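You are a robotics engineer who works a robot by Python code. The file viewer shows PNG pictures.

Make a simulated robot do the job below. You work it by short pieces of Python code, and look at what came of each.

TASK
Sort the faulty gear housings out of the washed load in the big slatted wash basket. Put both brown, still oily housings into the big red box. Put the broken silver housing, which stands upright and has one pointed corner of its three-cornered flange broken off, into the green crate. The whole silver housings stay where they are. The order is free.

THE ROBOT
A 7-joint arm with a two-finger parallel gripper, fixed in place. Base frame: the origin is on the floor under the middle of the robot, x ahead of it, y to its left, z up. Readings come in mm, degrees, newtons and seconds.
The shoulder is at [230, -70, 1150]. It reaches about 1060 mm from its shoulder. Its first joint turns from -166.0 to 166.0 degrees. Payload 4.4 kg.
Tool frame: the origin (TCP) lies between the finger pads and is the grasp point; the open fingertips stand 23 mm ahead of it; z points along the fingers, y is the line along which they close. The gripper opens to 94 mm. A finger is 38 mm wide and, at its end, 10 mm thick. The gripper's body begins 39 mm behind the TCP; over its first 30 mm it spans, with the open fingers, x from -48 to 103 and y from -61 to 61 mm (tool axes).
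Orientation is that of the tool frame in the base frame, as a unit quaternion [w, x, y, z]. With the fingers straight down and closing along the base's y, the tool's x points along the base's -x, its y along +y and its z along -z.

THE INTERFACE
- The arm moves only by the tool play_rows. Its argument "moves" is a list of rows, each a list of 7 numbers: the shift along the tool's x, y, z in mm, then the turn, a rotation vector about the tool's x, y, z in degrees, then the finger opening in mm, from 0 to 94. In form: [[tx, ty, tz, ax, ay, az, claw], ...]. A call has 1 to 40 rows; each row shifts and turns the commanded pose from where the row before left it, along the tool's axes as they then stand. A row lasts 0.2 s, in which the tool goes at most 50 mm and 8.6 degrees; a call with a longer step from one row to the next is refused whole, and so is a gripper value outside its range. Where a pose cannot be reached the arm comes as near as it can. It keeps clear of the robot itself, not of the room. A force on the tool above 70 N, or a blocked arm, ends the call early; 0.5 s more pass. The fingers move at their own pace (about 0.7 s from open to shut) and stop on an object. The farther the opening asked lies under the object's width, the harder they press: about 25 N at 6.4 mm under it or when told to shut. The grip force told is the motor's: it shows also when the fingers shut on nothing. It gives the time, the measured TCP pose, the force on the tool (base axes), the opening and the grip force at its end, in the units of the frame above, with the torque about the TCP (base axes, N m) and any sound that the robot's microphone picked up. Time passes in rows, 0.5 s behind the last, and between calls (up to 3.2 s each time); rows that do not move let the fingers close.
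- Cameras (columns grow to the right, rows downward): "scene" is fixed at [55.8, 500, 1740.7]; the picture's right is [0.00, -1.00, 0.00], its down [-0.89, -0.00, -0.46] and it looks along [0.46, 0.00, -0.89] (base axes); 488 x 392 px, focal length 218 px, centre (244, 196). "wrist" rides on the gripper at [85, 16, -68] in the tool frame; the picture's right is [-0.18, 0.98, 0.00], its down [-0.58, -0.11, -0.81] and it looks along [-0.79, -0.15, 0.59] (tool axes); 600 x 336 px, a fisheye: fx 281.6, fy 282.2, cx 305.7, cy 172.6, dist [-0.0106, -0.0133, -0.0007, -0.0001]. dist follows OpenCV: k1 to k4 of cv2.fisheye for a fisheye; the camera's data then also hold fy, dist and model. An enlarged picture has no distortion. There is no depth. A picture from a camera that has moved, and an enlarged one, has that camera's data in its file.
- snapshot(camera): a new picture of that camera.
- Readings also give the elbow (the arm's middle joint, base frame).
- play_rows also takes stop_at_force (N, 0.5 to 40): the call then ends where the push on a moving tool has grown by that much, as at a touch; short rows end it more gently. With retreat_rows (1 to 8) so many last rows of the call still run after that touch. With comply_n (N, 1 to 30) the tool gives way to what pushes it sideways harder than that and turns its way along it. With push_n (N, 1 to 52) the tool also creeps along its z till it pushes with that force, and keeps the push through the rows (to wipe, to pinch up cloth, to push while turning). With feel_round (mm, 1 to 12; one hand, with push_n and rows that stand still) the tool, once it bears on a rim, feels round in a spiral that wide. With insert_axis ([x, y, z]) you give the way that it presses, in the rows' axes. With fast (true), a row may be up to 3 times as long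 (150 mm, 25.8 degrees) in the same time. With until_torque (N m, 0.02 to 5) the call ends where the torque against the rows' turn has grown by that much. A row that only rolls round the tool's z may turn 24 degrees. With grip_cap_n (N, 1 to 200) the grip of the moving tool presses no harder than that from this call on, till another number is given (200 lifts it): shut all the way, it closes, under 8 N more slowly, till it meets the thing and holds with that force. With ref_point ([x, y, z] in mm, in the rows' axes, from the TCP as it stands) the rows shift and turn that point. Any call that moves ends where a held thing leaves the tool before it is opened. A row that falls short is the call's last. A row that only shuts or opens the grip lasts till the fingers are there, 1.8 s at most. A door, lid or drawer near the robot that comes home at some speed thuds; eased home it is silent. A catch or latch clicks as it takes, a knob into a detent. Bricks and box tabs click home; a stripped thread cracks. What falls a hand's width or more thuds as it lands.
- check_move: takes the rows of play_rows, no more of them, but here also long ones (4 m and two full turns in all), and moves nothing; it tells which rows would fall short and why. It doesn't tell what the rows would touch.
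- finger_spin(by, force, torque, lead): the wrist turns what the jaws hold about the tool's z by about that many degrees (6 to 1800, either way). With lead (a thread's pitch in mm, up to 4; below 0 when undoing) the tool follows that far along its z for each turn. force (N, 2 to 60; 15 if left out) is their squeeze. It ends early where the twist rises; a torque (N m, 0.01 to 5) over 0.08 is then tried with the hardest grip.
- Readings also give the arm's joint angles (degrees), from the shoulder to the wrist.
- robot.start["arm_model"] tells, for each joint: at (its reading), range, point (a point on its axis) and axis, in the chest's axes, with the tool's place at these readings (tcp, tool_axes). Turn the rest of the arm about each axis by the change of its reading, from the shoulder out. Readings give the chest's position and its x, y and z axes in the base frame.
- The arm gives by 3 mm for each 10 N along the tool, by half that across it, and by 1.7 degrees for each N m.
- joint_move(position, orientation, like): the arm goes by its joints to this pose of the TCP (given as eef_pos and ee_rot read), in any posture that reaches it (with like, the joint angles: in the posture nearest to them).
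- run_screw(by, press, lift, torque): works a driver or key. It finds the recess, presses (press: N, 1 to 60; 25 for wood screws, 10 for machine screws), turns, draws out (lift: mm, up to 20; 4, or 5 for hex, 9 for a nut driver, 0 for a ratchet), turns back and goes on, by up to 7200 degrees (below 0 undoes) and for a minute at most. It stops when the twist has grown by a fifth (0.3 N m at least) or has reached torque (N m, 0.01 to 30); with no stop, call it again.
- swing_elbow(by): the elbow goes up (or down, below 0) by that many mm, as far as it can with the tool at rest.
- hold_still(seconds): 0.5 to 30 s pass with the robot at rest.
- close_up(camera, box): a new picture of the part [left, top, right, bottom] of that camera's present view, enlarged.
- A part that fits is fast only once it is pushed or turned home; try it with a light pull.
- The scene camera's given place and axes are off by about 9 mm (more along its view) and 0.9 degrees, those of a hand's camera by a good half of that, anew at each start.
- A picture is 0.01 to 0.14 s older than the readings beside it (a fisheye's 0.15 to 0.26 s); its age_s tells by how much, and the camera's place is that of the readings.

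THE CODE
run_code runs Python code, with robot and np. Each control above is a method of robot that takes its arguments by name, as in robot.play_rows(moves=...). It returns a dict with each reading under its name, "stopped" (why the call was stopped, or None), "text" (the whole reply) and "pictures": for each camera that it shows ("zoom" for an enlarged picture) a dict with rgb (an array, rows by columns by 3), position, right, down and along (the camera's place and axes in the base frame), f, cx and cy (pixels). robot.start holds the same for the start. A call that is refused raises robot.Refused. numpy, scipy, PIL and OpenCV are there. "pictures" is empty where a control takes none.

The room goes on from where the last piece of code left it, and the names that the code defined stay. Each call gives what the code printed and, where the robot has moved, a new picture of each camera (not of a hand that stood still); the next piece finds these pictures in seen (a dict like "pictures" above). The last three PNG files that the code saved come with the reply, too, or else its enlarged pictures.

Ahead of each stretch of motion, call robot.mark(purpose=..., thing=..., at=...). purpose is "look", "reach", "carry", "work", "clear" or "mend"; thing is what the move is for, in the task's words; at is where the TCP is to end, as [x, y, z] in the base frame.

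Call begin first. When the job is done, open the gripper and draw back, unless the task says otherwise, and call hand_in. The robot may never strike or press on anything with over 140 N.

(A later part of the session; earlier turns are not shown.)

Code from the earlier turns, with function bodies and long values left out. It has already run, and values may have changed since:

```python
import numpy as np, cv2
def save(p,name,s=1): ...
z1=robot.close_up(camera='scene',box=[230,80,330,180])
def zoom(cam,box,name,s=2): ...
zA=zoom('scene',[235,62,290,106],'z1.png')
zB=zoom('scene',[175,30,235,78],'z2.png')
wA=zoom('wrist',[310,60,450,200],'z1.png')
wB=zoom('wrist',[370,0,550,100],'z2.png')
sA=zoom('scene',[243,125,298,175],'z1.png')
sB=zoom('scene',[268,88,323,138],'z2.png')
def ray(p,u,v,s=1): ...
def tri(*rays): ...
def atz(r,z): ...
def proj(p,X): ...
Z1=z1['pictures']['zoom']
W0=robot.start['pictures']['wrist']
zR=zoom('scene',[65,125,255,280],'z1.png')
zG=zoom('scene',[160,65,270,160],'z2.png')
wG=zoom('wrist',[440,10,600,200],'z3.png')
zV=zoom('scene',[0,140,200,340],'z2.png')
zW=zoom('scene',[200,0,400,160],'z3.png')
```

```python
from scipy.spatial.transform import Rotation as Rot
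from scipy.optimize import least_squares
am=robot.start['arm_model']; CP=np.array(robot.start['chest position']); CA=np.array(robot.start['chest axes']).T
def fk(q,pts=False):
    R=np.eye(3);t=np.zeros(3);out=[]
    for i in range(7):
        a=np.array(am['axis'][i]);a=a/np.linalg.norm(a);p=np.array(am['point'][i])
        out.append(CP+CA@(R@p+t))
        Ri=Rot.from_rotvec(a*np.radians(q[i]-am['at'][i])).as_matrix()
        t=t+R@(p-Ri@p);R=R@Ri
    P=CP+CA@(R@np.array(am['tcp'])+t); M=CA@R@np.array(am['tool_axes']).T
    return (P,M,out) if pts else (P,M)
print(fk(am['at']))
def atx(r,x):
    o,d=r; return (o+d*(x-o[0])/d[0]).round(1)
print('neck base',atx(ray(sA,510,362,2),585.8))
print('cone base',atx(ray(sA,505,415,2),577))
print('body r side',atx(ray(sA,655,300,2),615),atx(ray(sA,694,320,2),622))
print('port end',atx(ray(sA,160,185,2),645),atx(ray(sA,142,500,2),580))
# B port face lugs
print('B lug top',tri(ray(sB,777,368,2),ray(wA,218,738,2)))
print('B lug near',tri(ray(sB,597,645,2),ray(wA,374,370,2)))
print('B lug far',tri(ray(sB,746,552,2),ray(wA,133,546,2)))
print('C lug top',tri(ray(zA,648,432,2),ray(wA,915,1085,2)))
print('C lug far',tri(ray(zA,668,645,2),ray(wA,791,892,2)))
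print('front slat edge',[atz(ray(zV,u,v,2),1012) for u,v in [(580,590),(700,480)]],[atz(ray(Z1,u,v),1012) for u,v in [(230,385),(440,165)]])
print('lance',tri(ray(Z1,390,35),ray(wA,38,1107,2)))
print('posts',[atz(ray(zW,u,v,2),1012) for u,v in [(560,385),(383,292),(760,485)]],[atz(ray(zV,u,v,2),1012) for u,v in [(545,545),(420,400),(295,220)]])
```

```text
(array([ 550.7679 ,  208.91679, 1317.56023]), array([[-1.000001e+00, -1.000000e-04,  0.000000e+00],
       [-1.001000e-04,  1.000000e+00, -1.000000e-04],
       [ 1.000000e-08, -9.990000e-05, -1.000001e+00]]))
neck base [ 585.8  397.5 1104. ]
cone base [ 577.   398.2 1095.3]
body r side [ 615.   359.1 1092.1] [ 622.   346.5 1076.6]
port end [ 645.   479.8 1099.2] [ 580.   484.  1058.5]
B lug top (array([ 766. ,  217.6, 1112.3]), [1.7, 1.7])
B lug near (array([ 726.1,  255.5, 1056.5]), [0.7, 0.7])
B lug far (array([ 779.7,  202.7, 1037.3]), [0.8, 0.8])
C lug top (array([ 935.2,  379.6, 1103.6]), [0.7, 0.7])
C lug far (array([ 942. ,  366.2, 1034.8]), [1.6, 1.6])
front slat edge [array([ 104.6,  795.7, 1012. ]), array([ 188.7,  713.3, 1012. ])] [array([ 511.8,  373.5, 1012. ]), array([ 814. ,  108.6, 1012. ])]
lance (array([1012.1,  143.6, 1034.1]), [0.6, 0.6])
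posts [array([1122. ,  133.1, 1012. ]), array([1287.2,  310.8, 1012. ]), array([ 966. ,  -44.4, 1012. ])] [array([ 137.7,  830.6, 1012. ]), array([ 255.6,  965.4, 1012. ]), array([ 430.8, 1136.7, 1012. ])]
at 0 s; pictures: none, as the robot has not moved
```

```python
fL=zoom('wrist',[130,110,250,270],'z1.png',1.5)
fR=zoom('wrist',[400,70,530,250],'z2.png',1.5)
print('outer bottom',atz(ray(zR,878,385,2),1012))
from scipy.spatial import ConvexHull
from scipy.optimize import differential_evolution
def circ(c,r,n=12): return [np.array(c)+r*np.array([np.cos(a),np.sin(a)]) for a in np.linspace(0,2*np.pi,n,endpoint=False)]
fl=np.array(circ((-89,0),13)+circ((40,64),13)+circ((40,-64),13)+circ((0,0),45)); fl=fl[ConvexHull(fl).vertices]
po=np.array([[0,-42],[88,-50],[88,50],[0,42]],float)
def place(P,c,a):
    a=np.radians(a);return P@np.array([[np.cos(a),np.sin(a)],[-np.sin(a),np.cos(a)]])+c
def sep(P,Q):
    best=-1e9
    for A,B in((P,Q),(Q,P)):
        e=np.roll(A,-1,0)-A;n=np.c_[e[:,1],-e[:,0]];n/=np.linalg.norm(n,axis=1)[:,None]
        best=max(best,((B@n.T).min(0)-(A@n.T).max(0)).max())
    return best
def clr(x):
    H=[[place(P,x[3*i:3*i+2],x[3*i+2]) for P in(fl,po)] for i in range(2)]
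    al=np.vstack(H[0]+H[1])
    return min(120.5-abs(al[:,0]).max(),166-abs(al[:,1]).max(),min(sep(P,Q) for P in H[0] for Q in H[1]))
r=differential_evolution(lambda x:-clr(x),[(-40,40),(30,90),(150,210),(-40,40),(-100,-30),(-40,40)],seed=1,maxiter=120,tol=1e-3)
print(r.x.round(1),-r.fun, clr([-7,65,180,7,-65,0]))
```

```text
outer bottom [ 411.3  526.5 1012. ]
[ -9.8  66.4 180.    9.9 -66.4   0. ] 22.62508406388565 17.620066775397056
at 0 s; pictures: z1.png, z2.png
```

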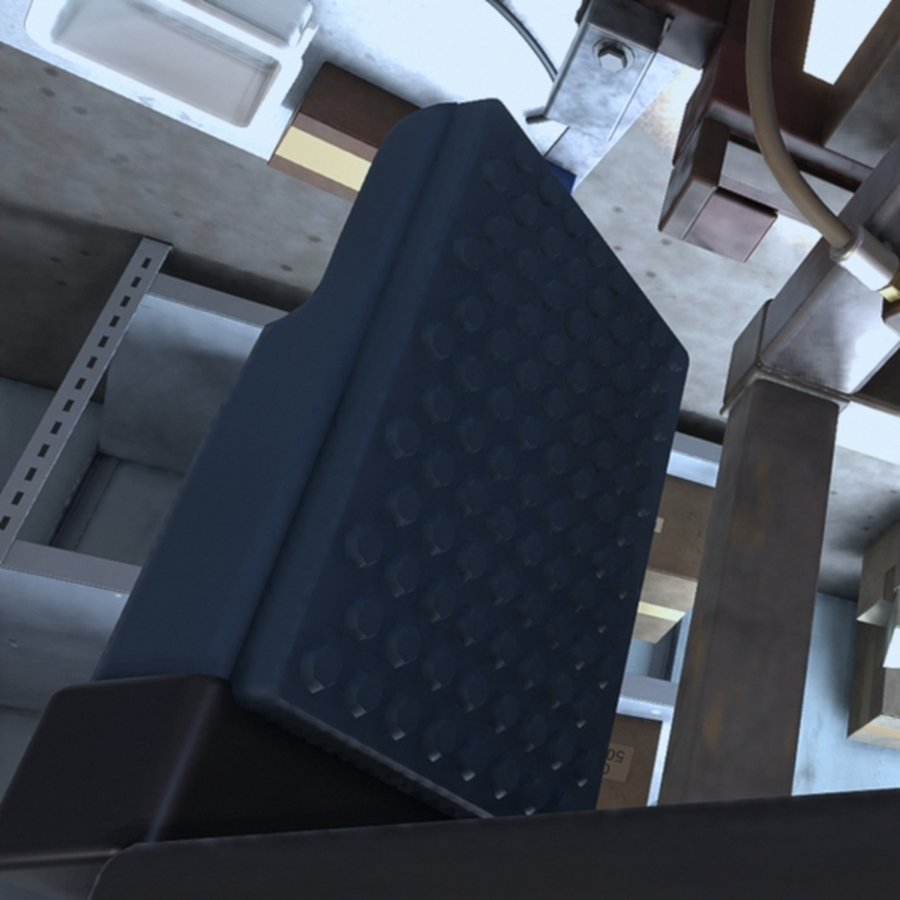

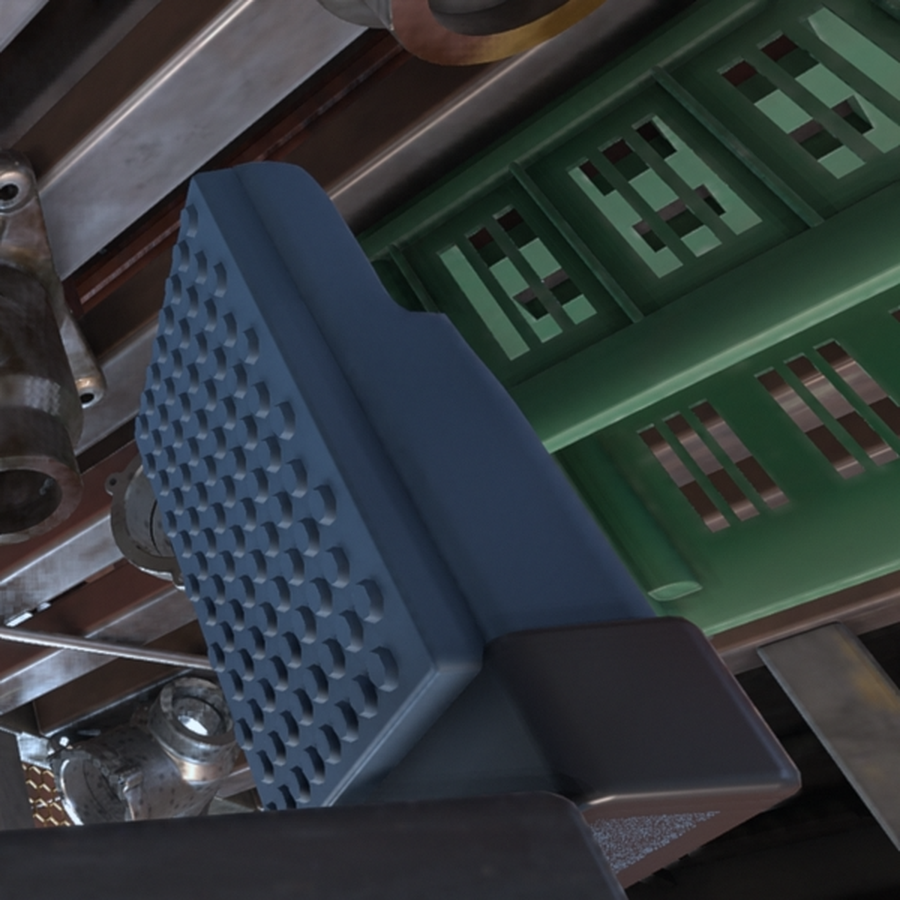

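```python
def quatR(q): return Rot.from_quat([q[1],q[2],q[3],q[0]]).as_matrix()
P0=np.array(robot.start['eef_pos']);R0=quatR(robot.start['ee_rot'])
def aty_tool(r,y):
    o=R0.T@(r[0]-P0);d=R0.T@r[1];return (o+d*(y-o[1])/d[1]).round(1)
print('cam in tool',R0.T@(W0['position']-P0))
print([aty_tool(ray(fL,u,v,1.5),-47.7) for u,v in [(498,98),(689,358),(270,700)]])
print([aty_tool(ray(fR,u,v,1.5),47.7) for u,v in [(191,175),(135,432),(437,667)]])
def toolR(xaz,tilt):
    """tool x heads to azimuth xaz; tilt>0 leans the fingers away from the camera side (camera goes down)"""
    a=np.radians(xaz);h=np.array([np.cos(a),np.sin(a),0]);t=np.radians(tilt)
    z=np.array([0,0,-1.])*np.cos(t)-h*np.sin(t); x=h*np.cos(t)+np.array([0,0,-1.])*np.sin(t)
    return np.c_[x,np.cross(z,x),z]
print(toolR(180,0).round(2),R0.round(2))
from scipy.spatial.transform import Slerp
cmd={'p':P0.copy(),'R':R0.copy(),'w':94.}
def plan(wps,v=42,wmax=7.5,blend=40,acc=14,start=None):
    """wps: (pos,R,width). Corner-rounded, eased path -> list of poses"""
    st=start or (cmd['p'],cmd['R'],cmd['w'])
    W=[st]+[(np.array(p,float),R,w) for p,R,w in wps]
    seg=[max(np.linalg.norm(W[i+1][0]-W[i][0]),np.degrees(Rot.from_matrix(W[i][1].T@W[i+1][1]).magnitude())*v/wmax,1e-3) for i in range(len(W)-1)]
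    s=np.r_[0,np.cumsum(seg)]; sl=Slerp(s,Rot.from_matrix([w[1] for w in W])); PP=np.array([w[0] for w in W])
    def at(u):
        b=min(blend,u,s[-1]-u); uu=np.clip(u+np.linspace(-b,b,9),0,s[-1])
        return np.array([np.interp(uu,s,PP[:,k]).mean() for k in range(3)]),sl(uu).mean().as_matrix(),float(np.interp(u,s,[w[2] for w in W]))
    n=1
    while True:
        st_=np.array([min(v,acc*(i+0.7),acc*(n-i-0.3)) for i in range(n)])
        if st_.sum()>=s[-1]:break
        n+=1
    us=np.minimum(np.cumsum(st_)*s[-1]/st_.sum(),s[-1])
    return [at(u) for u in us]
def rows_of(poses,start=None):
    p,R=(start or (cmd['p'],cmd['R']))[:2];rows=[]
    for q,Q,w in poses:
        rows.append([float(x) for x in np.r_[R.T@(q-p),np.degrees(Rot.from_matrix(R.T@Q).as_rotvec()),w].round(3)]);p,R=q,Q
    return rows
def rep(r):
    print({k:r[k] for k in ('stopped','time','eef_pos','ft_force','torque','width','grasp_force','joint angles','elbow') if k in r})
    for l in r['text'].splitlines():
        if not any(l.startswith(k) for k in ('time','eef_pos','ee_rot','ft_force','torque','width','grasp_force','joint angles','elbow','chest')): print('  >',l)
    print('  err',(np.array(r['eef_pos'])-cmd['p']).round(1),np.degrees(Rot.from_matrix(cmd['R'].T@quatR(r['ee_rot'])).as_rotvec()).round(1))
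def run(poses,**kw):
    global last
    r=robot.play_rows(moves=rows_of(poses),**kw); last=r
    cmd['p'],cmd['R'],cmd['w']=poses[-1][0].copy(),poses[-1][1].copy(),poses[-1][2]
    rep(r)
    if r['stopped']:
        cmd['p']=np.array(r['eef_pos'],float);cmd['R']=quatR(r['ee_rot'])
    return r
def reach(p,R): return round(float(np.linalg.norm(np.array(p)-177*R[:,2]-np.array([230.4,-68.9,1150.5]))))
BC=np.array([356,751.]);Sx=np.array([0.967,-0.254]);Lx=np.array([0.254,0.967])
slot1=BC-10*Sx+66*Lx;slot2=BC+10*Sx-66*Lx;print(slot1,slot2)
for t in (0,10,12,15,18): print(t,reach([*slot1,1140],toolR(255.3,t)),reach([*(BC+10*Lx),1315],toolR(255.3,t)))
```

```text
cam in tool [ 86.43722726  15.7        -68.52726277]
[array([ 19.4, -47.7,  14.6]), array([-19.2, -47.7,  14.5]), array([ 19.3, -47.7, -38.5])]
[array([26. , 47.7,  8.1]), array([-7.4, 47.7,  7.2]), array([ 27.4,  47.7, -40.8])]
[[-1.  0.  0.]
 [ 0.  1.  0.]
 [ 0.  0. -1.]] [[-1.  0. -0.]
 [ 0.  1.  0.]
 [ 0.  0. -1.]]
[363.094 817.362] [348.906 684.638]
0 911 906
10 881 877
12 875 871
15 866 862
18 856 853
at 0 s; pictures: none, as the robot has not moved
```

```python
def corr(p,x,Rt):
    """camera data corrected by mount error x (tool axes: shift mm, rotvec deg); Rt = tool orientation at the picture"""
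    q=dict(p);D=Rot.from_rotvec(Rt@np.radians(x[3:6])).as_matrix()
    q['position']=np.array(p['position'])+Rt@x[:3]
    for k in('right','down','along'):q[k]=D@np.array(p[k])
    return q
obs=[(fL,(498,98),(19,-1,'t')),(fL,(689,358),(-19,-1,'t')),(fL,(270,700),(19,-1,'b')),(fR,(191,175),(19,1,'t')),(fR,(135,432),(-19,1,'t')),(fR,(437,667),(19,1,'b'))]
def res(x):
    o=[]
    for p,uv,(xx,sy,k) in obs:
        X=P0+R0@np.array([xx*x[8]/19,sy*x[6],23 if k=='t' else x[7]])
        o+=list((proj(corr(p,x,R0),X)*1.5-uv)/3)
    return o+list(x[:3]/10)+list(x[3:6]/0.5)+[(x[6]-47.8)/0.7,(x[8]-18.7)/0.5]
f=least_squares(res,[0,0,0,0,0,0,47.8,-29,19]);print(f.x.round(2),np.round(f.fun,1))
zH=zoom('scene',[315,60,395,125],'z1.png')
for sy in(1,-1):
    print([ (proj(zH,P0+R0@np.array([xx,sy*47,23]))*2).round() for xx in(19,-19)])
```

```text
[ -3.62  -2.18   9.56  -0.59   0.36   0.49  48.01 -28.87  18.57] [-0.4  0.1 -0.1 -0.4  0.3 -0.3  0.  -0.4 -0.2  0.6  0.1  0.4 -0.4 -0.2
  1.  -1.2  0.7  1.   0.3 -0.3]
[array([198., 712.]), array([170., 598.])]
[array([600., 713.]), array([560., 599.])]
at 0 s; pictures: z1.png
```

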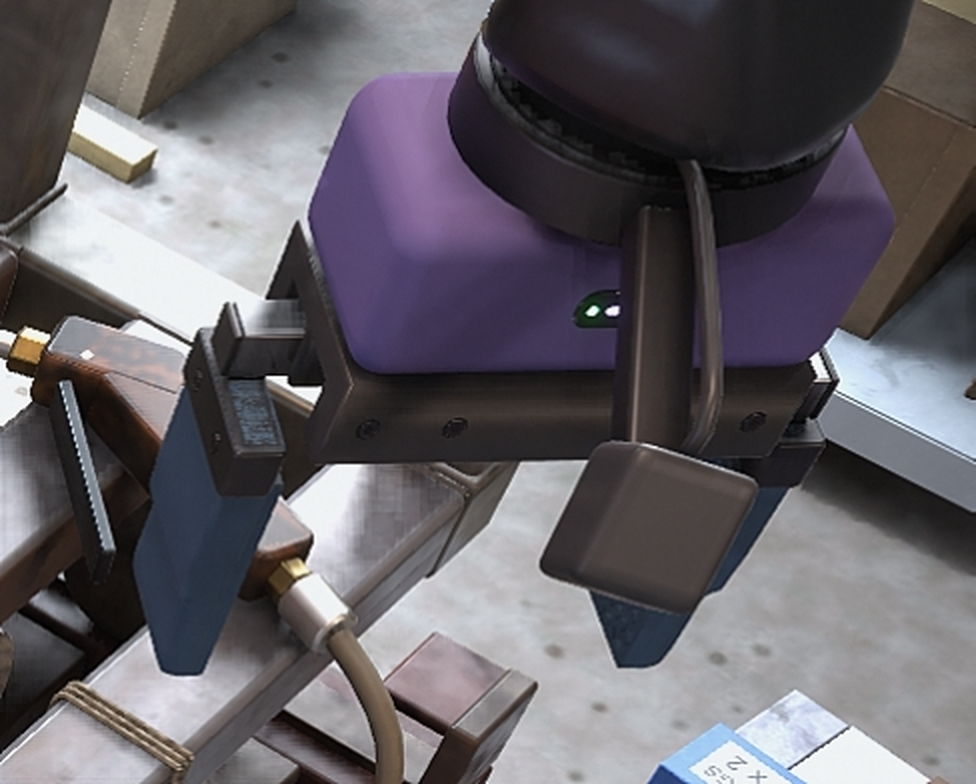

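```python
XC=f.x[:6].copy()
RA=toolR(176,15)
gA=np.array([614,399,1111.])-23*RA[:,2]+np.array([3,0,0])
preA=gA-60*RA[:,2]
print(gA,preA)
ps=plan([(preA+np.array([-8,-30,55]),RA,90),(preA,RA,90)])
print(len(ps),robot.check_move(moves=rows_of(ps))['text'])
robot.mark(purpose='reach',thing='first brown oily housing',at=[float(x) for x in gA])
r=run(ps)
```

```text
[ 611.06166278  399.41524899 1133.216294  ] [ 595.57034828  400.49850723 1191.17184358]
9 every row is in reach
{'stopped': None, 'time': 3.0, 'eef_pos': [594.3, 399.6, 1189.6], 'ft_force': [0.0, 0.1, -0.6], 'torque': [-0.02, 0.01, 0.0], 'width': 89.8, 'grasp_force': 0.1, 'joint angles': [-51.2, 21.4, 6.1, 104.3, -20.4, 48.7, 73.6], 'elbow': [354.2, 93.9, 1569.7]}
  > joints allow a turn about the tool's z of: [130.0, -280.0]
  err [-1.3 -0.9 -1.6] [-0.   0.1  0.3]
at 3 s; pictures: scene, wrist
```

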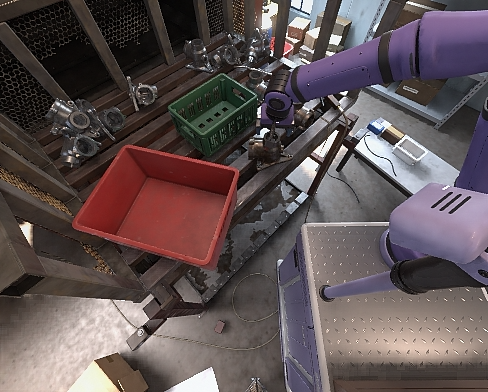

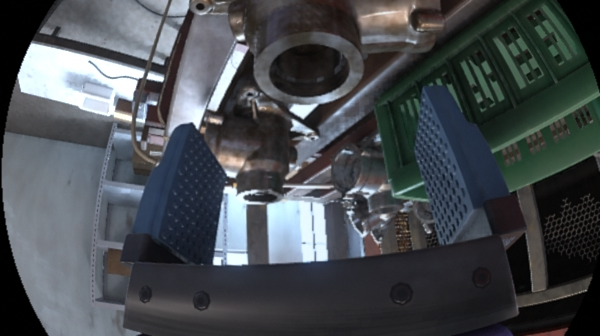

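```python
P1=np.array(r['eef_pos']);R1=quatR(r['ee_rot'])
a1=zoom('wrist',[190,0,450,130],'z1.png')
b1=zoom('wrist',[195,85,325,215],'z2.png',1.5)
c1=zoom('wrist',[325,130,405,210],'z3.png',1.5)
print(a1['rgb'].shape)
```

```text
(600, 600, 3)
at 3 s; pictures: z1.png, z2.png, z3.png
```

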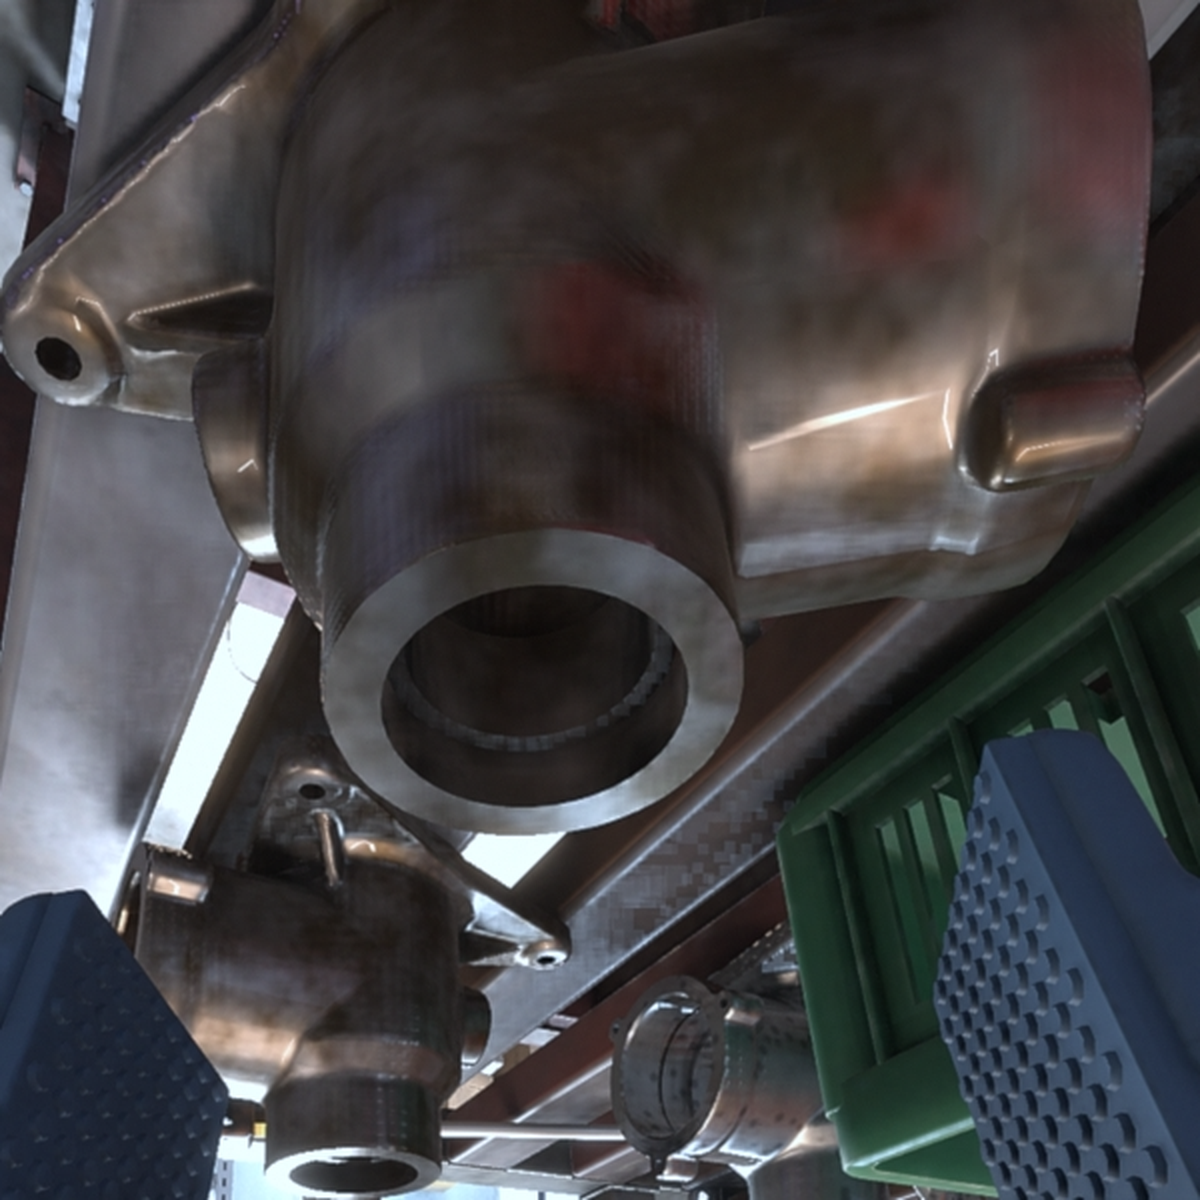

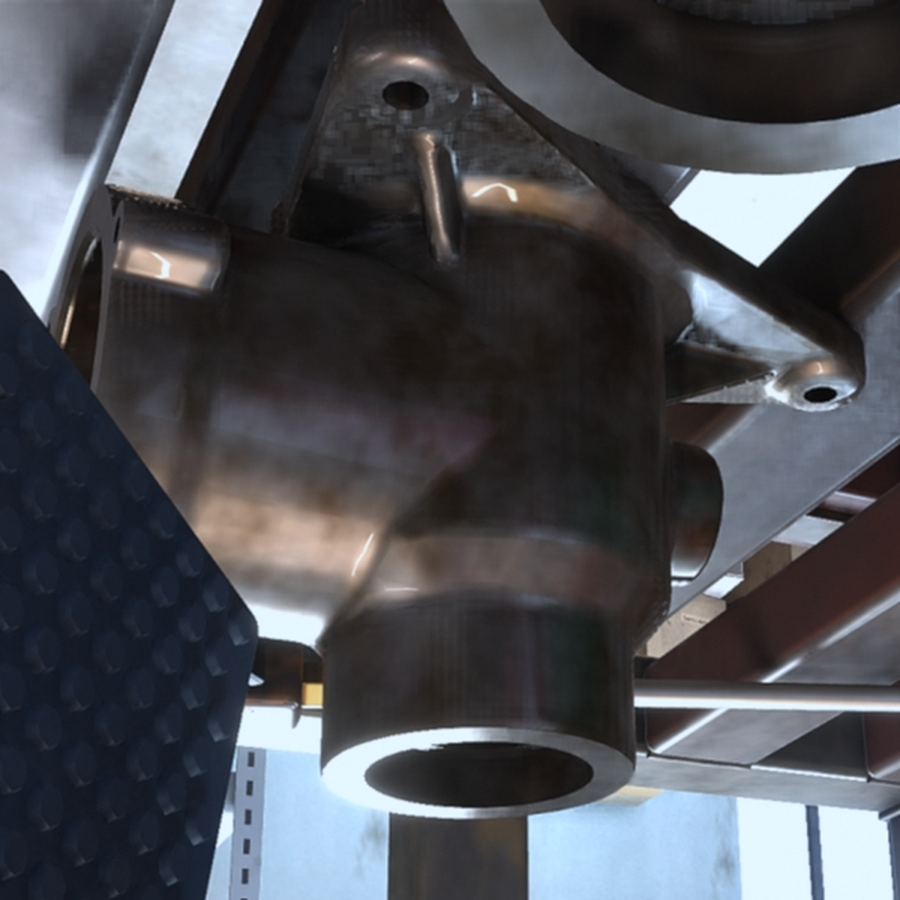

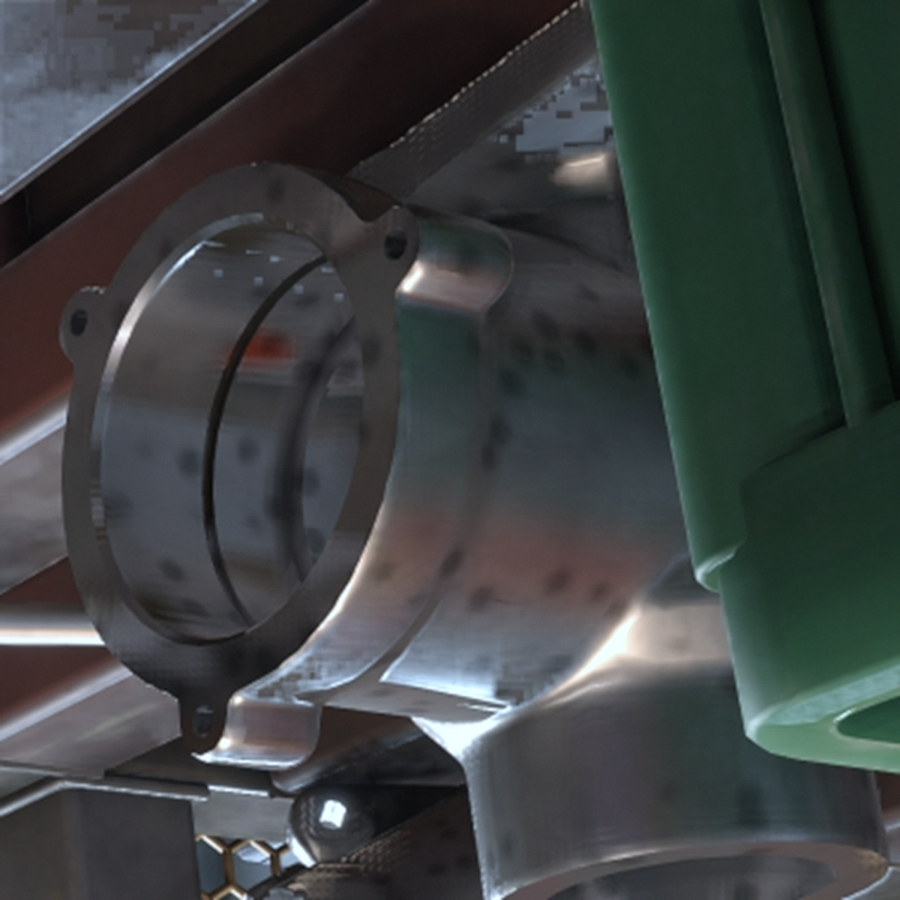

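```python
def fitcircle(views,x0,rfix=None):
    def res(x):
        o=[]
        for p,s,pts in views:
            for u,v in pts:
                oo,d=ray(p,u,v,s);X=oo+d*(x[2]-oo[2])/d[2]
                o.append(np.hypot(*(X[:2]-x[:2]))-(rfix or x[3]))
        return o+[1e-6*(x[3]-30)]
    f=least_squares(res,list(x0)+[30.5]);return f.x.round(1),np.abs(f.fun).max().round(1)
ptsA1=[(321,690),(743,660),(545,529),(520,834),(400,575),(690,570),(385,795),(680,780)]
ptsA0=[(388,770),(652,630),(590,586),(450,819),(470,632),(600,744)]
for nm,x in(('raw',np.zeros(6)),('cal',XC)):
    a=corr(a1,x,R1);b=corr(wB,x,R0);bb=corr(b1,x,R1);ba=corr(wA,x,R0)
    print(nm,fitcircle([(a,2,ptsA1),(b,2,ptsA0)],[614,399,1130]),fitcircle([(a,2,ptsA1)],[614,399,1130],30.5))
    print('  hole',tri(ray(a,57,358,2),ray(b,103,601,2)),'lug',tri(ray(a,1140,410,2),ray(b,833,590,2)))
    print('  Btop',tri(ray(bb,478,773,1.5),ray(ba,578,930,2)),tri(ray(bb,405,96,1.5),ray(ba,581,310,2)),tri(ray(bb,820,394,1.5),ray(ba,738,723,2)))
    c=corr(c1,x,R1)
    print('  C lugs',tri(ray(c,78,322,1.5),ray(ba,791,892,2),ray(zA,668,645,2)),tri(ray(c,204,720,1.5),ray(zA,648,432,2)),tri(ray(c,395,243,1.5),ray(zA,478,718,2)))
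```

```text
raw (array([ 614.9,  400.3, 1127.4,   30.8]), np.float64(1.2)) (array([ 614. ,  400.2, 1127.9,   30. ]), np.float64(0.5))
  hole (array([ 606.6,  310.8, 1022.4]), [0.4, 0.4]) lug (array([ 608.4,  486.1, 1105.8]), [0.1, 0.1])
  Btop (array([ 815.8,  285.9, 1129.9]), [0.0, 0.0]) (array([ 743.8,  301.1, 1023.3]), [0.2, 0.2]) (array([ 879.6,  347.6, 1023.2]), [0.1, 0.1])
  C lugs (array([ 944.8,  366.6, 1032.1]), [0.9, 1.3, 2.2]) (array([ 934.7,  380.6, 1104.8]), [0.9, 0.9]) (array([ 903.8,  419.4, 1044.8]), [0.4, 0.4])
cal (array([ 617.9,  398.8, 1119.9,   30.4]), np.float64(1.4)) (array([ 619.5,  398.3, 1118.2,   30. ]), np.float64(0.6))
  hole (array([ 609.1,  311.1, 1013.7]), [0.3, 0.3]) lug (array([ 611. ,  482.8, 1100.9]), [0.1, 0.1])
  Btop (array([ 818.7,  283.4, 1118.6]), [0.1, 0.1]) (array([ 746. ,  300.4, 1013.2]), [0.2, 0.2]) (array([ 882. ,  345.8, 1012.6]), [0.2, 0.2])
  C lugs (array([ 954.6,  364.6, 1019.3]), [2.1, 4.3, 6.0]) (array([ 958.1,  376.4, 1087.9]), [0.1, 0.1]) (array([ 927.9,  416.9, 1025. ]), [0.3, 0.3])
at 3 s; pictures: none, as the robot has not moved
```

```python
gA=np.array([615.3,399.7,1121.0])
ps=plan([(gA,RA,84)],v=20,acc=12)
r=run(ps,stop_at_force=6)
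if not r['stopped']:
    r=run([(cmd['p'],cmd['R'],0)])
a2=zoom('wrist',[170,40,470,260],'z1.png',1.5)
```

```text
{'stopped': None, 'time': 6.3, 'eef_pos': [613.5, 399.8, 1122.3], 'ft_force': [0.2, 0.3, -0.1], 'torque': [0.0, -0.01, 0.0], 'width': 84.7, 'grasp_force': 0.1, 'joint angles': [-51.1, 27.1, 4.4, 106.0, -22.7, 41.4, 75.4], 'elbow': [384.4, 125.9, 1544.9]}
  > joints allow a turn about the tool's z of: [130.0, -280.0]
  err [-1.8  0.1  1.3] [0.2 0.  0.1]
{'stopped': None, 'time': 7.4, 'eef_pos': [613.9, 399.7, 1122.2], 'ft_force': [1.8, -3.4, 2.8], 'torque': [-0.1, -0.19, -0.17], 'width': 59.1, 'grasp_force': 24.7, 'joint angles': [-51.2, 27.1, 4.3, 106.1, -22.9, 41.2, 75.5], 'elbow': [384.4, 125.9, 1544.9]}
  > mean force: [0.59, -1.27, 0.55]
  > joints allow a turn about the tool's z of: [130.0, -280.0]
  err [-1.4  0.   1.2] [ 0.1 -0.1  0.2]
at 7 s; pictures: scene, wrist, z1.png
```

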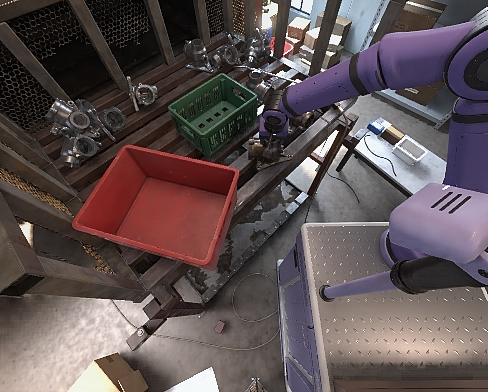

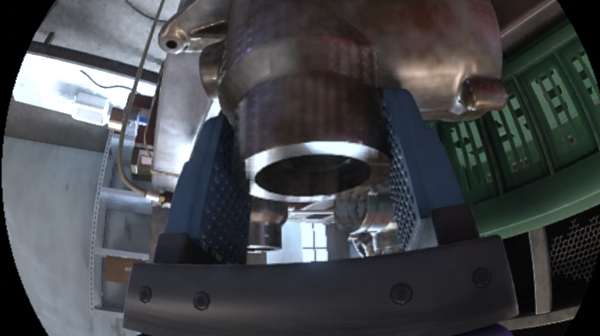

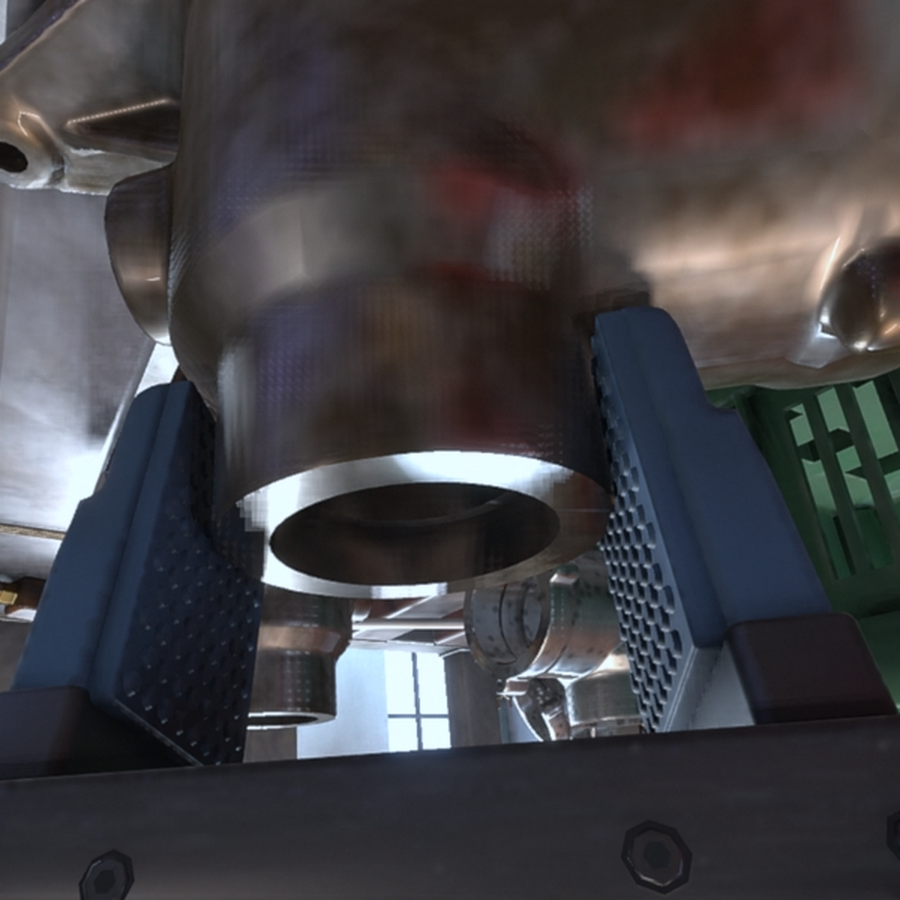

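```python
robot.mark(purpose='carry',thing='first brown oily housing to the red box',at=[363,814,1128])
r=run(plan([(gA+[0,0,50],RA,0)],v=20,acc=9))
a3=zoom('wrist',[170,40,470,260],'z1.png',1.5)
```

```text
{'stopped': None, 'time': 8.8, 'eef_pos': [616.4, 397.8, 1170.0], 'ft_force': [0.0, 0.7, -12.5], 'torque': [-0.12, 0.06, -0.02], 'width': 59.0, 'grasp_force': 24.5, 'joint angles': [-50.2, 23.7, 5.3, 103.6, -20.8, 47.0, 72.5], 'elbow': [372.0, 105.9, 1558.2]}
  > joints allow a turn about the tool's z of: [130.0, -280.0]
  err [ 1.1 -1.9 -1. ] [0.2 0.2 0. ]
at 9 s; pictures: scene, wrist, z1.png
```

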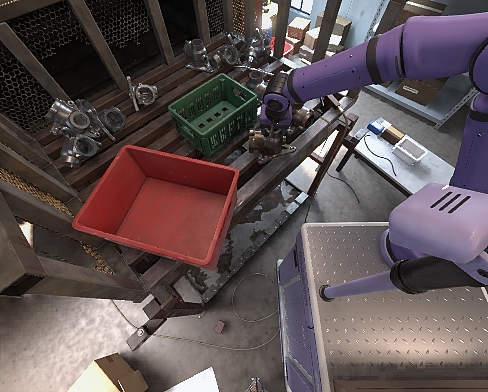

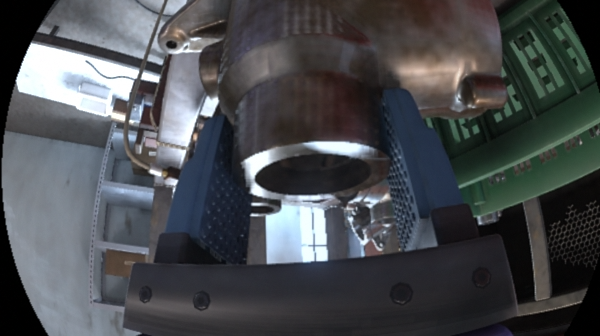

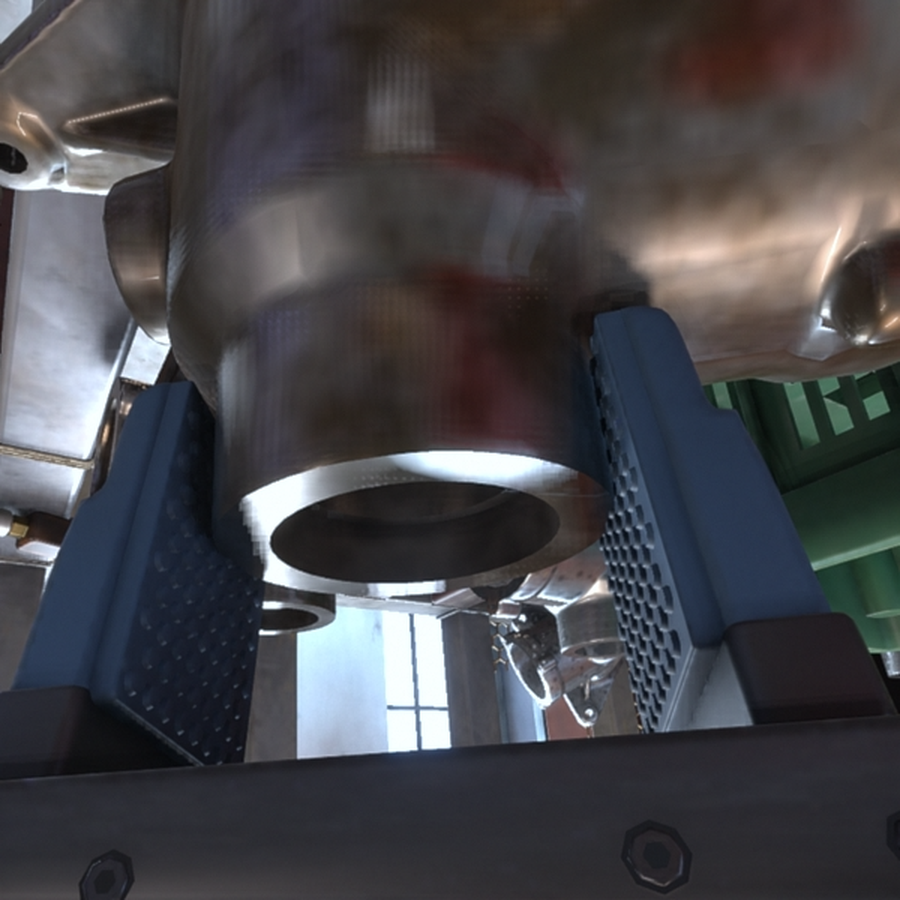

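```python
RA2=toolR(255,15)
tA=np.r_[slot1-2*Lx,1128]
wps=[([600,415,1315],toolR(184,15),0),([455,560,1320],toolR(225,15),0),([352,750,1312],RA2,0),([360,803,1235],RA2,0),(tA+[0,0,42],RA2,0)]
ps=plan(wps,v=36,wmax=6.5,blend=45,acc=9)
print(len(ps),[(p.round().tolist(),reach(p,R)) for p,R,w in ps])
c=robot.check_move(moves=rows_of(ps))['text'];print(c)
if 'every row' in c:
    r=run(ps)
    zR2=zoom('scene',[65,125,255,280],'z1.png')
```

```text
25 [([615.0, 400.0, 1177.0], 614), ([613.0, 402.0, 1192.0], 618), ([611.0, 404.0, 1215.0], 627), ([607.0, 408.0, 1247.0], 639), ([603.0, 412.0, 1281.0], 653), ([593.0, 422.0, 1304.0], 665), ([576.0, 439.0, 1315.0], 672), ([554.0, 461.0, 1317.0], 677), ([532.0, 483.0, 1317.0], 683), ([510.0, 505.0, 1318.0], 690), ([487.0, 528.0, 1319.0], 699), ([466.0, 551.0, 1319.0], 710), ([447.0, 578.0, 1319.0], 725), ([429.0, 608.0, 1318.0], 744), ([412.0, 638.0, 1317.0], 765), ([396.0, 669.0, 1315.0], 788), ([379.0, 700.0, 1314.0], 811), ([365.0, 729.0, 1310.0], 833), ([357.0, 755.0, 1296.0], 849), ([356.0, 777.0, 1273.0], 861), ([359.0, 794.0, 1243.0], 868), ([361.0, 806.0, 1213.0], 871), ([362.0, 811.0, 1191.0], 871), ([362.0, 814.0, 1176.0], 870), ([363.0, 815.0, 1170.0], 870)]
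every row is in reach
{'stopped': None, 'time': 14.4, 'eef_pos': [361.7, 815.3, 1168.9], 'ft_force': [-0.2, -0.2, -10.8], 'torque': [-0.1, -0.05, -0.02], 'width': 59.0, 'grasp_force': 24.0, 'joint angles': [-75.8, 63.6, 24.4, 31.6, -25.7, 72.6, 14.3], 'elbow': [321.0, 355.4, 1322.1]}
  > joints allow a turn about the tool's z of: [160.0, -190.0]
  err [-0.9 -0.1 -1.1] [ 0.3 -0.   0.2]
at 14 s; pictures: scene, wrist, z1.png
```

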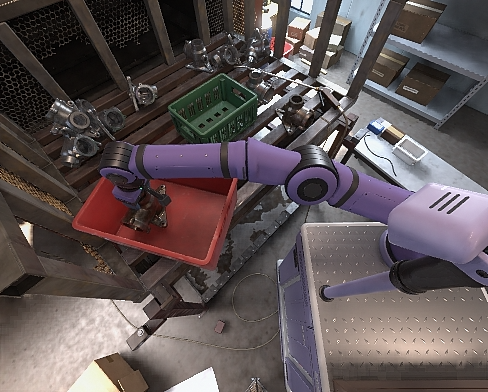

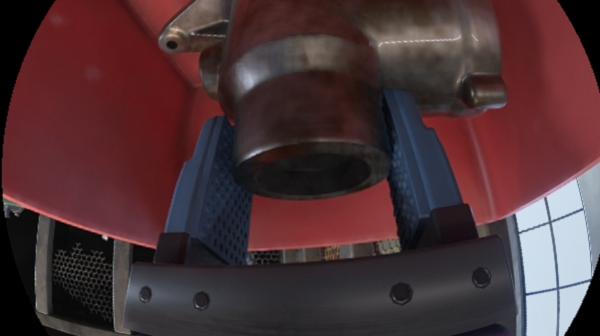

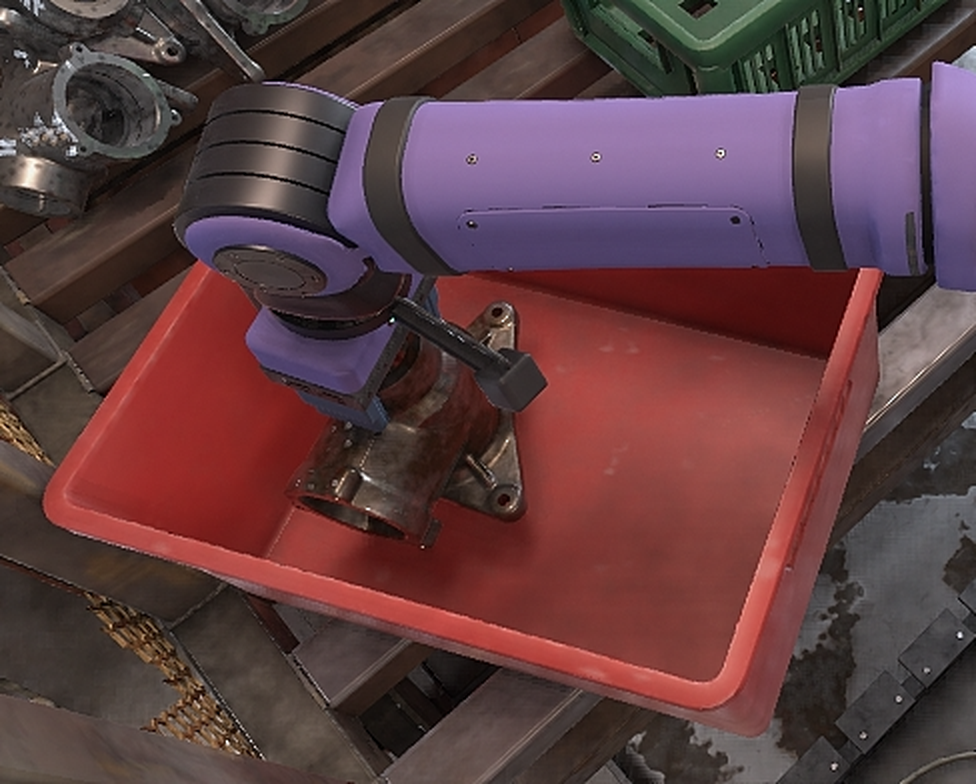

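```python
def boxc(p): d=np.array(p[:2])-BC; return np.array([d@Sx,d@Lx]).round(1)
for u,v in[(497,313),(504,499)]:
    X=atz(ray(zR2,u,v,2),1025+47);print(X,boxc(X))
P2=np.array(r['eef_pos']);R2=quatR(r['ee_rot'])
w2=zoom('wrist',[0,0,300,260],'z1.png',1.5)
w3=zoom('wrist',[330,20,600,260],'z2.png',1.5)
W2=seen['wrist']
```

```text
[ 437.4  791.6 1072. ] [68.4 59.9]
[ 300.1  763.  1072. ] [-57.1  -2.6]
at 14 s; pictures: z1.png, z2.png
```

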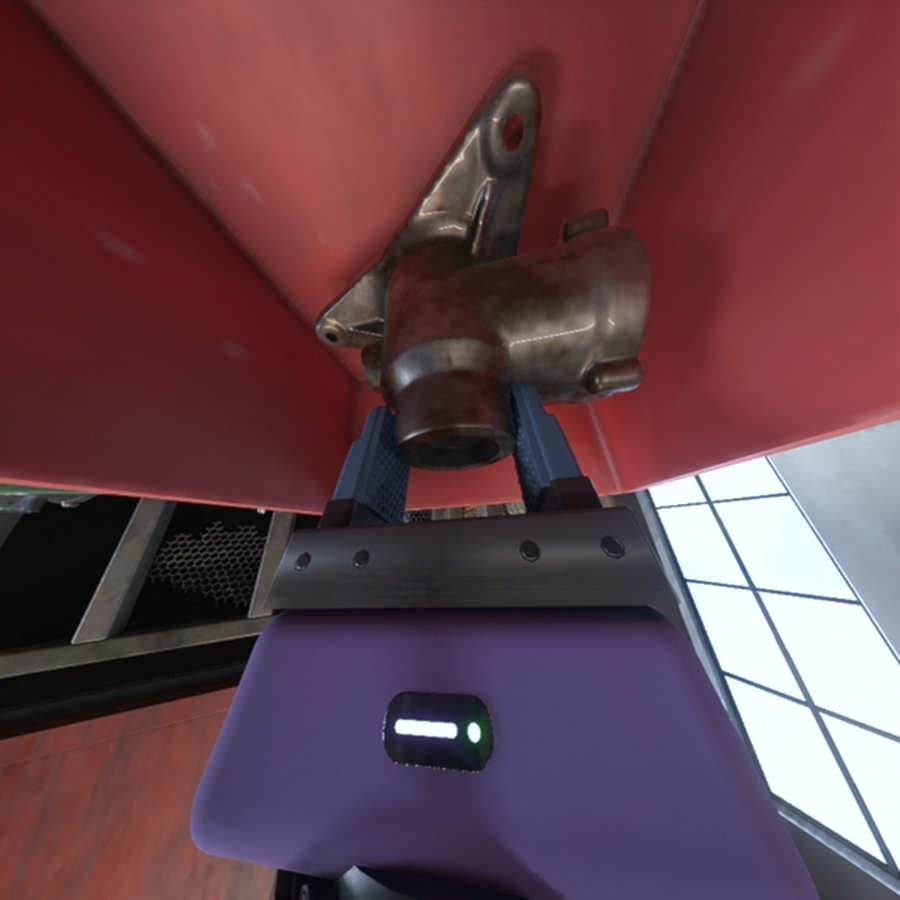

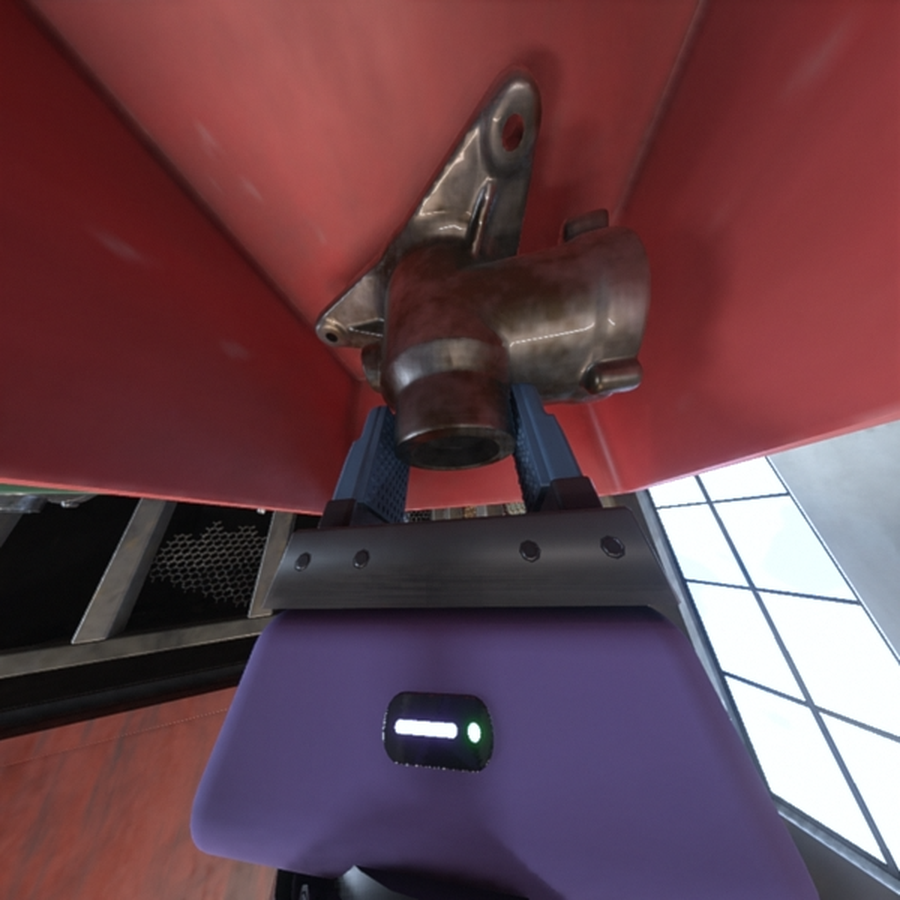

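```python
for z in(1016,1022):
    print(z,[boxc(atz(ray(w2,u,v,1.5),z)) for u,v in[(30,3),(155,148),(300,312),(357,378),(700,10),(628,190)]])
print('hole',tri(ray(w2,513,132,1.5),ray(zR2,504,499,2)),boxc(atz(ray(w2,513,132,1.5),1072)),boxc(atz(ray(w2,331,337,1.5),1072)))
for z in(1150,1160,1170): print(z,[boxc(atz(ray(w2,u,v,1.5),z)) for u,v in[(5,480),(150,498),(320,514),(470,506),(610,495),(760,457),(895,422)]])
print('mark',tri(ray(w2,115,243,1.5),ray(zR,615,263,2)),tri(ray(w2,235,349,1.5),ray(zR,545,240,2)))
print('floor marks',tri(ray(w2,248,186,1.5),ray(zR,607,348,2)),tri(ray(w2,205,135,1.5),ray(zR,633,350,2)))
```

```text
1016 [array([125.4, -52.1]), array([126.7, -18.6]), array([126.6,  73.5]), array([128.2, 166.1]), array([-137. ,    0.2]), array([-136.8,   50.7])]
1022 [array([120.8, -51.6]), array([121.9, -19.1]), array([121.8,  70.2]), array([123.5, 160. ]), array([-133.7,   -0.9]), array([-133.6,   48. ])]
hole (array([ 303.9,  767.6, 1061.3]), [0.4, 0.4]) [-52.9   0.5] [76.2 64.2]
1150 [array([419.6,  78. ]), array([448.6, 184.3]), array([448.5, 507.2]), array([ 24.9, 553.3]), array([-303.2,  515.7]), array([-334.4,  251.5]), array([-341. ,  169.6])]
1160 [array([349.7,  60.3]), array([374.1, 150. ]), array([374.1, 422.6]), array([ 16.6, 461.5]), array([-260.4,  429.8]), array([-286.7,  206.8]), array([-292.3,  137.6])]
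1170 [array([279.7,  42.7]), array([299.6, 115.8]), array([299.7, 338. ]), array([  8.2, 369.7]), array([-217.6,  343.8]), array([-239. ,  162.1]), array([-243.6,  105.7])]
mark (array([ 468.7,  709.7, 1089.5]), [1.2, 1.2]) (array([ 479.6,  757. , 1100.8]), [1.0, 1.0])
floor marks (array([ 439.2,  728.1, 1022.3]), [2.8, 2.8]) (array([ 440.4,  710. , 1017.5]), [3.1, 3.1])
at 14 s; pictures: none, as the robot has not moved
```

```python
r=run(plan([(np.r_[tA[:2],1118],RA2,0)],v=12,acc=10),stop_at_force=8)
```

```text
{'stopped': "stopped in row 6: the force on the tool changed by as much as was asked; the commanded pose now lies on the row's line, as far along as the tool got", 'time': 17.1, 'eef_pos': [361.8, 816.4, 1126.2], 'ft_force': [-0.5, 0.3, -10.1], 'torque': [-0.08, -0.29, -0.05], 'width': 59.0, 'grasp_force': 24.6, 'joint angles': [-74.9, 64.0, 23.9, 36.9, -25.5, 67.1, 15.1], 'elbow': [326.0, 355.4, 1318.5]}
  > joints allow a turn about the tool's z of: [170.0, -190.0]
  > stopped in row 6: the force on the tool changed by as much as was asked; the commanded pose now lies on the row's line, as far along as the tool got
  err [-0.8  1.   8.2] [-0.2 -0.1 -0.1]
at 17 s; pictures: scene, wrist
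```

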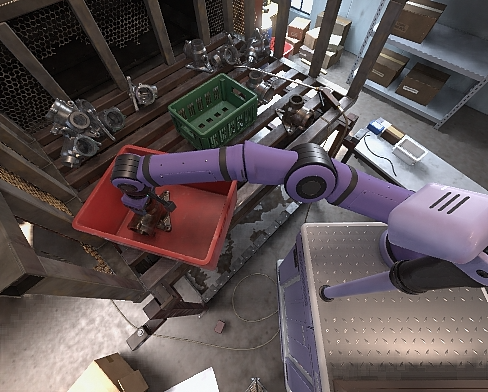

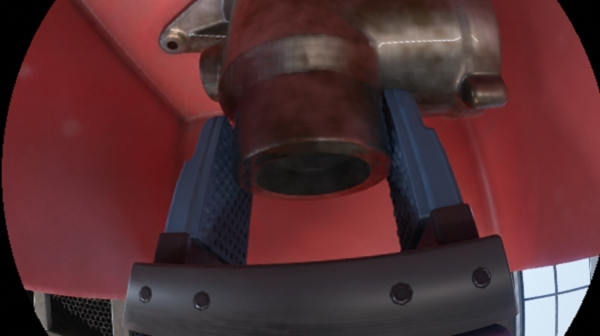

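```python
p=cmd['p'].copy();R=cmd['R'].copy()
robot.mark(purpose='clear',thing='first brown oily housing',at=[float(x) for x in p+[0,0,45]])
r=run([(p+[0,0,-1.5],R,0),(p+[0,0,-1.5],R,82)])
RB=toolR(135,-10)
gB=np.array([818,285.5,1107.])-14*RB[:,2]
preB=gB-62*RB[:,2]
ps=plan([(p+[-1,-4,60],RA2,82),([372,745,1275],toolR(250,12),84),([745,350,1270],toolR(150,-7),88),(preB,RB,88)],v=44,wmax=8,blend=35,acc=14)
print(gB,len(ps),[(q.round().tolist(),reach(q,Q)) for q,Q,w in ps])
c=robot.check_move(moves=rows_of(ps))['text'];print(c)
if 'every row' in c and r['width']>75:
    robot.mark(purpose='reach',thing='second brown oily housing',at=[float(x) for x in gB])
    r=run(ps)
    P3=np.array(r['eef_pos']);R3=quatR(r['ee_rot'])
    zR3=zoom('scene',[65,125,255,280],'z1.png')
    b3=zoom('wrist',[190,0,450,130],'z2.png')
```

```text
{'stopped': None, 'time': 17.9, 'eef_pos': [360.9, 814.7, 1124.7], 'ft_force': [0.1, -0.2, -1.0], 'torque': [0.01, 0.02, -0.01], 'width': 81.7, 'grasp_force': 0.1, 'joint angles': [-74.8, 64.0, 23.9, 37.1, -25.5, 67.0, 15.1], 'elbow': [327.9, 355.1, 1319.9]}
  > joints allow a turn about the tool's z of: [170.0, -190.0]
  err [-0.9 -1.7  0. ] [ 0.   0.2 -0. ]
[ 819.71902926  283.78097074 1120.78730854] 23 [([362.0, 816.0, 1134.0], 863), ([361.0, 814.0, 1157.0], 865), ([362.0, 804.0, 1192.0], 865), ([366.0, 781.0, 1227.0], 857), ([372.0, 755.0, 1259.0], 847), ([390.0, 727.0, 1274.0], 832), ([418.0, 696.0, 1274.0], 813), ([447.0, 666.0, 1274.0], 796), ([476.0, 635.0, 1274.0], 780), ([504.0, 605.0, 1273.0], 766), ([533.0, 574.0, 1273.0], 754), ([562.0, 544.0, 1272.0], 745), ([591.0, 513.0, 1272.0], 737), ([620.0, 483.0, 1272.0], 731), ([649.0, 452.0, 1271.0], 728), ([677.0, 421.0, 1271.0], 727), ([706.0, 391.0, 1271.0], 728), ([735.0, 361.0, 1268.0], 731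), ([761.0, 335.0, 1252.0], 730), ([787.0, 313.0, 1225.0], 727), ([808.0, 293.0, 1202.0], 727), ([822.0, 281.0, 1188.0], 727), ([827.0, 276.0, 1182.0], 728)]
every row is in reach
{'stopped': None, 'time': 23.0, 'eef_pos': [824.5, 274.3, 1184.7], 'ft_force': [0.1, 1.0, 0.1], 'torque': [0.02, -0.03, -0.04], 'width': 88.2, 'grasp_force': 0.1, 'joint angles': [-26.8, 35.4, 1.5, 80.9, 9.1, 66.8, 69.3], 'elbow': [500.4, 68.2, 1508.3]}
  > joints allow a turn about the tool's z of: [120.0, -290.0]
  err [-2.8 -1.9  2.9] [ 0.  -0.3  0.1]
at 23 s; pictures: scene, wrist, z1.png, z2.png
```

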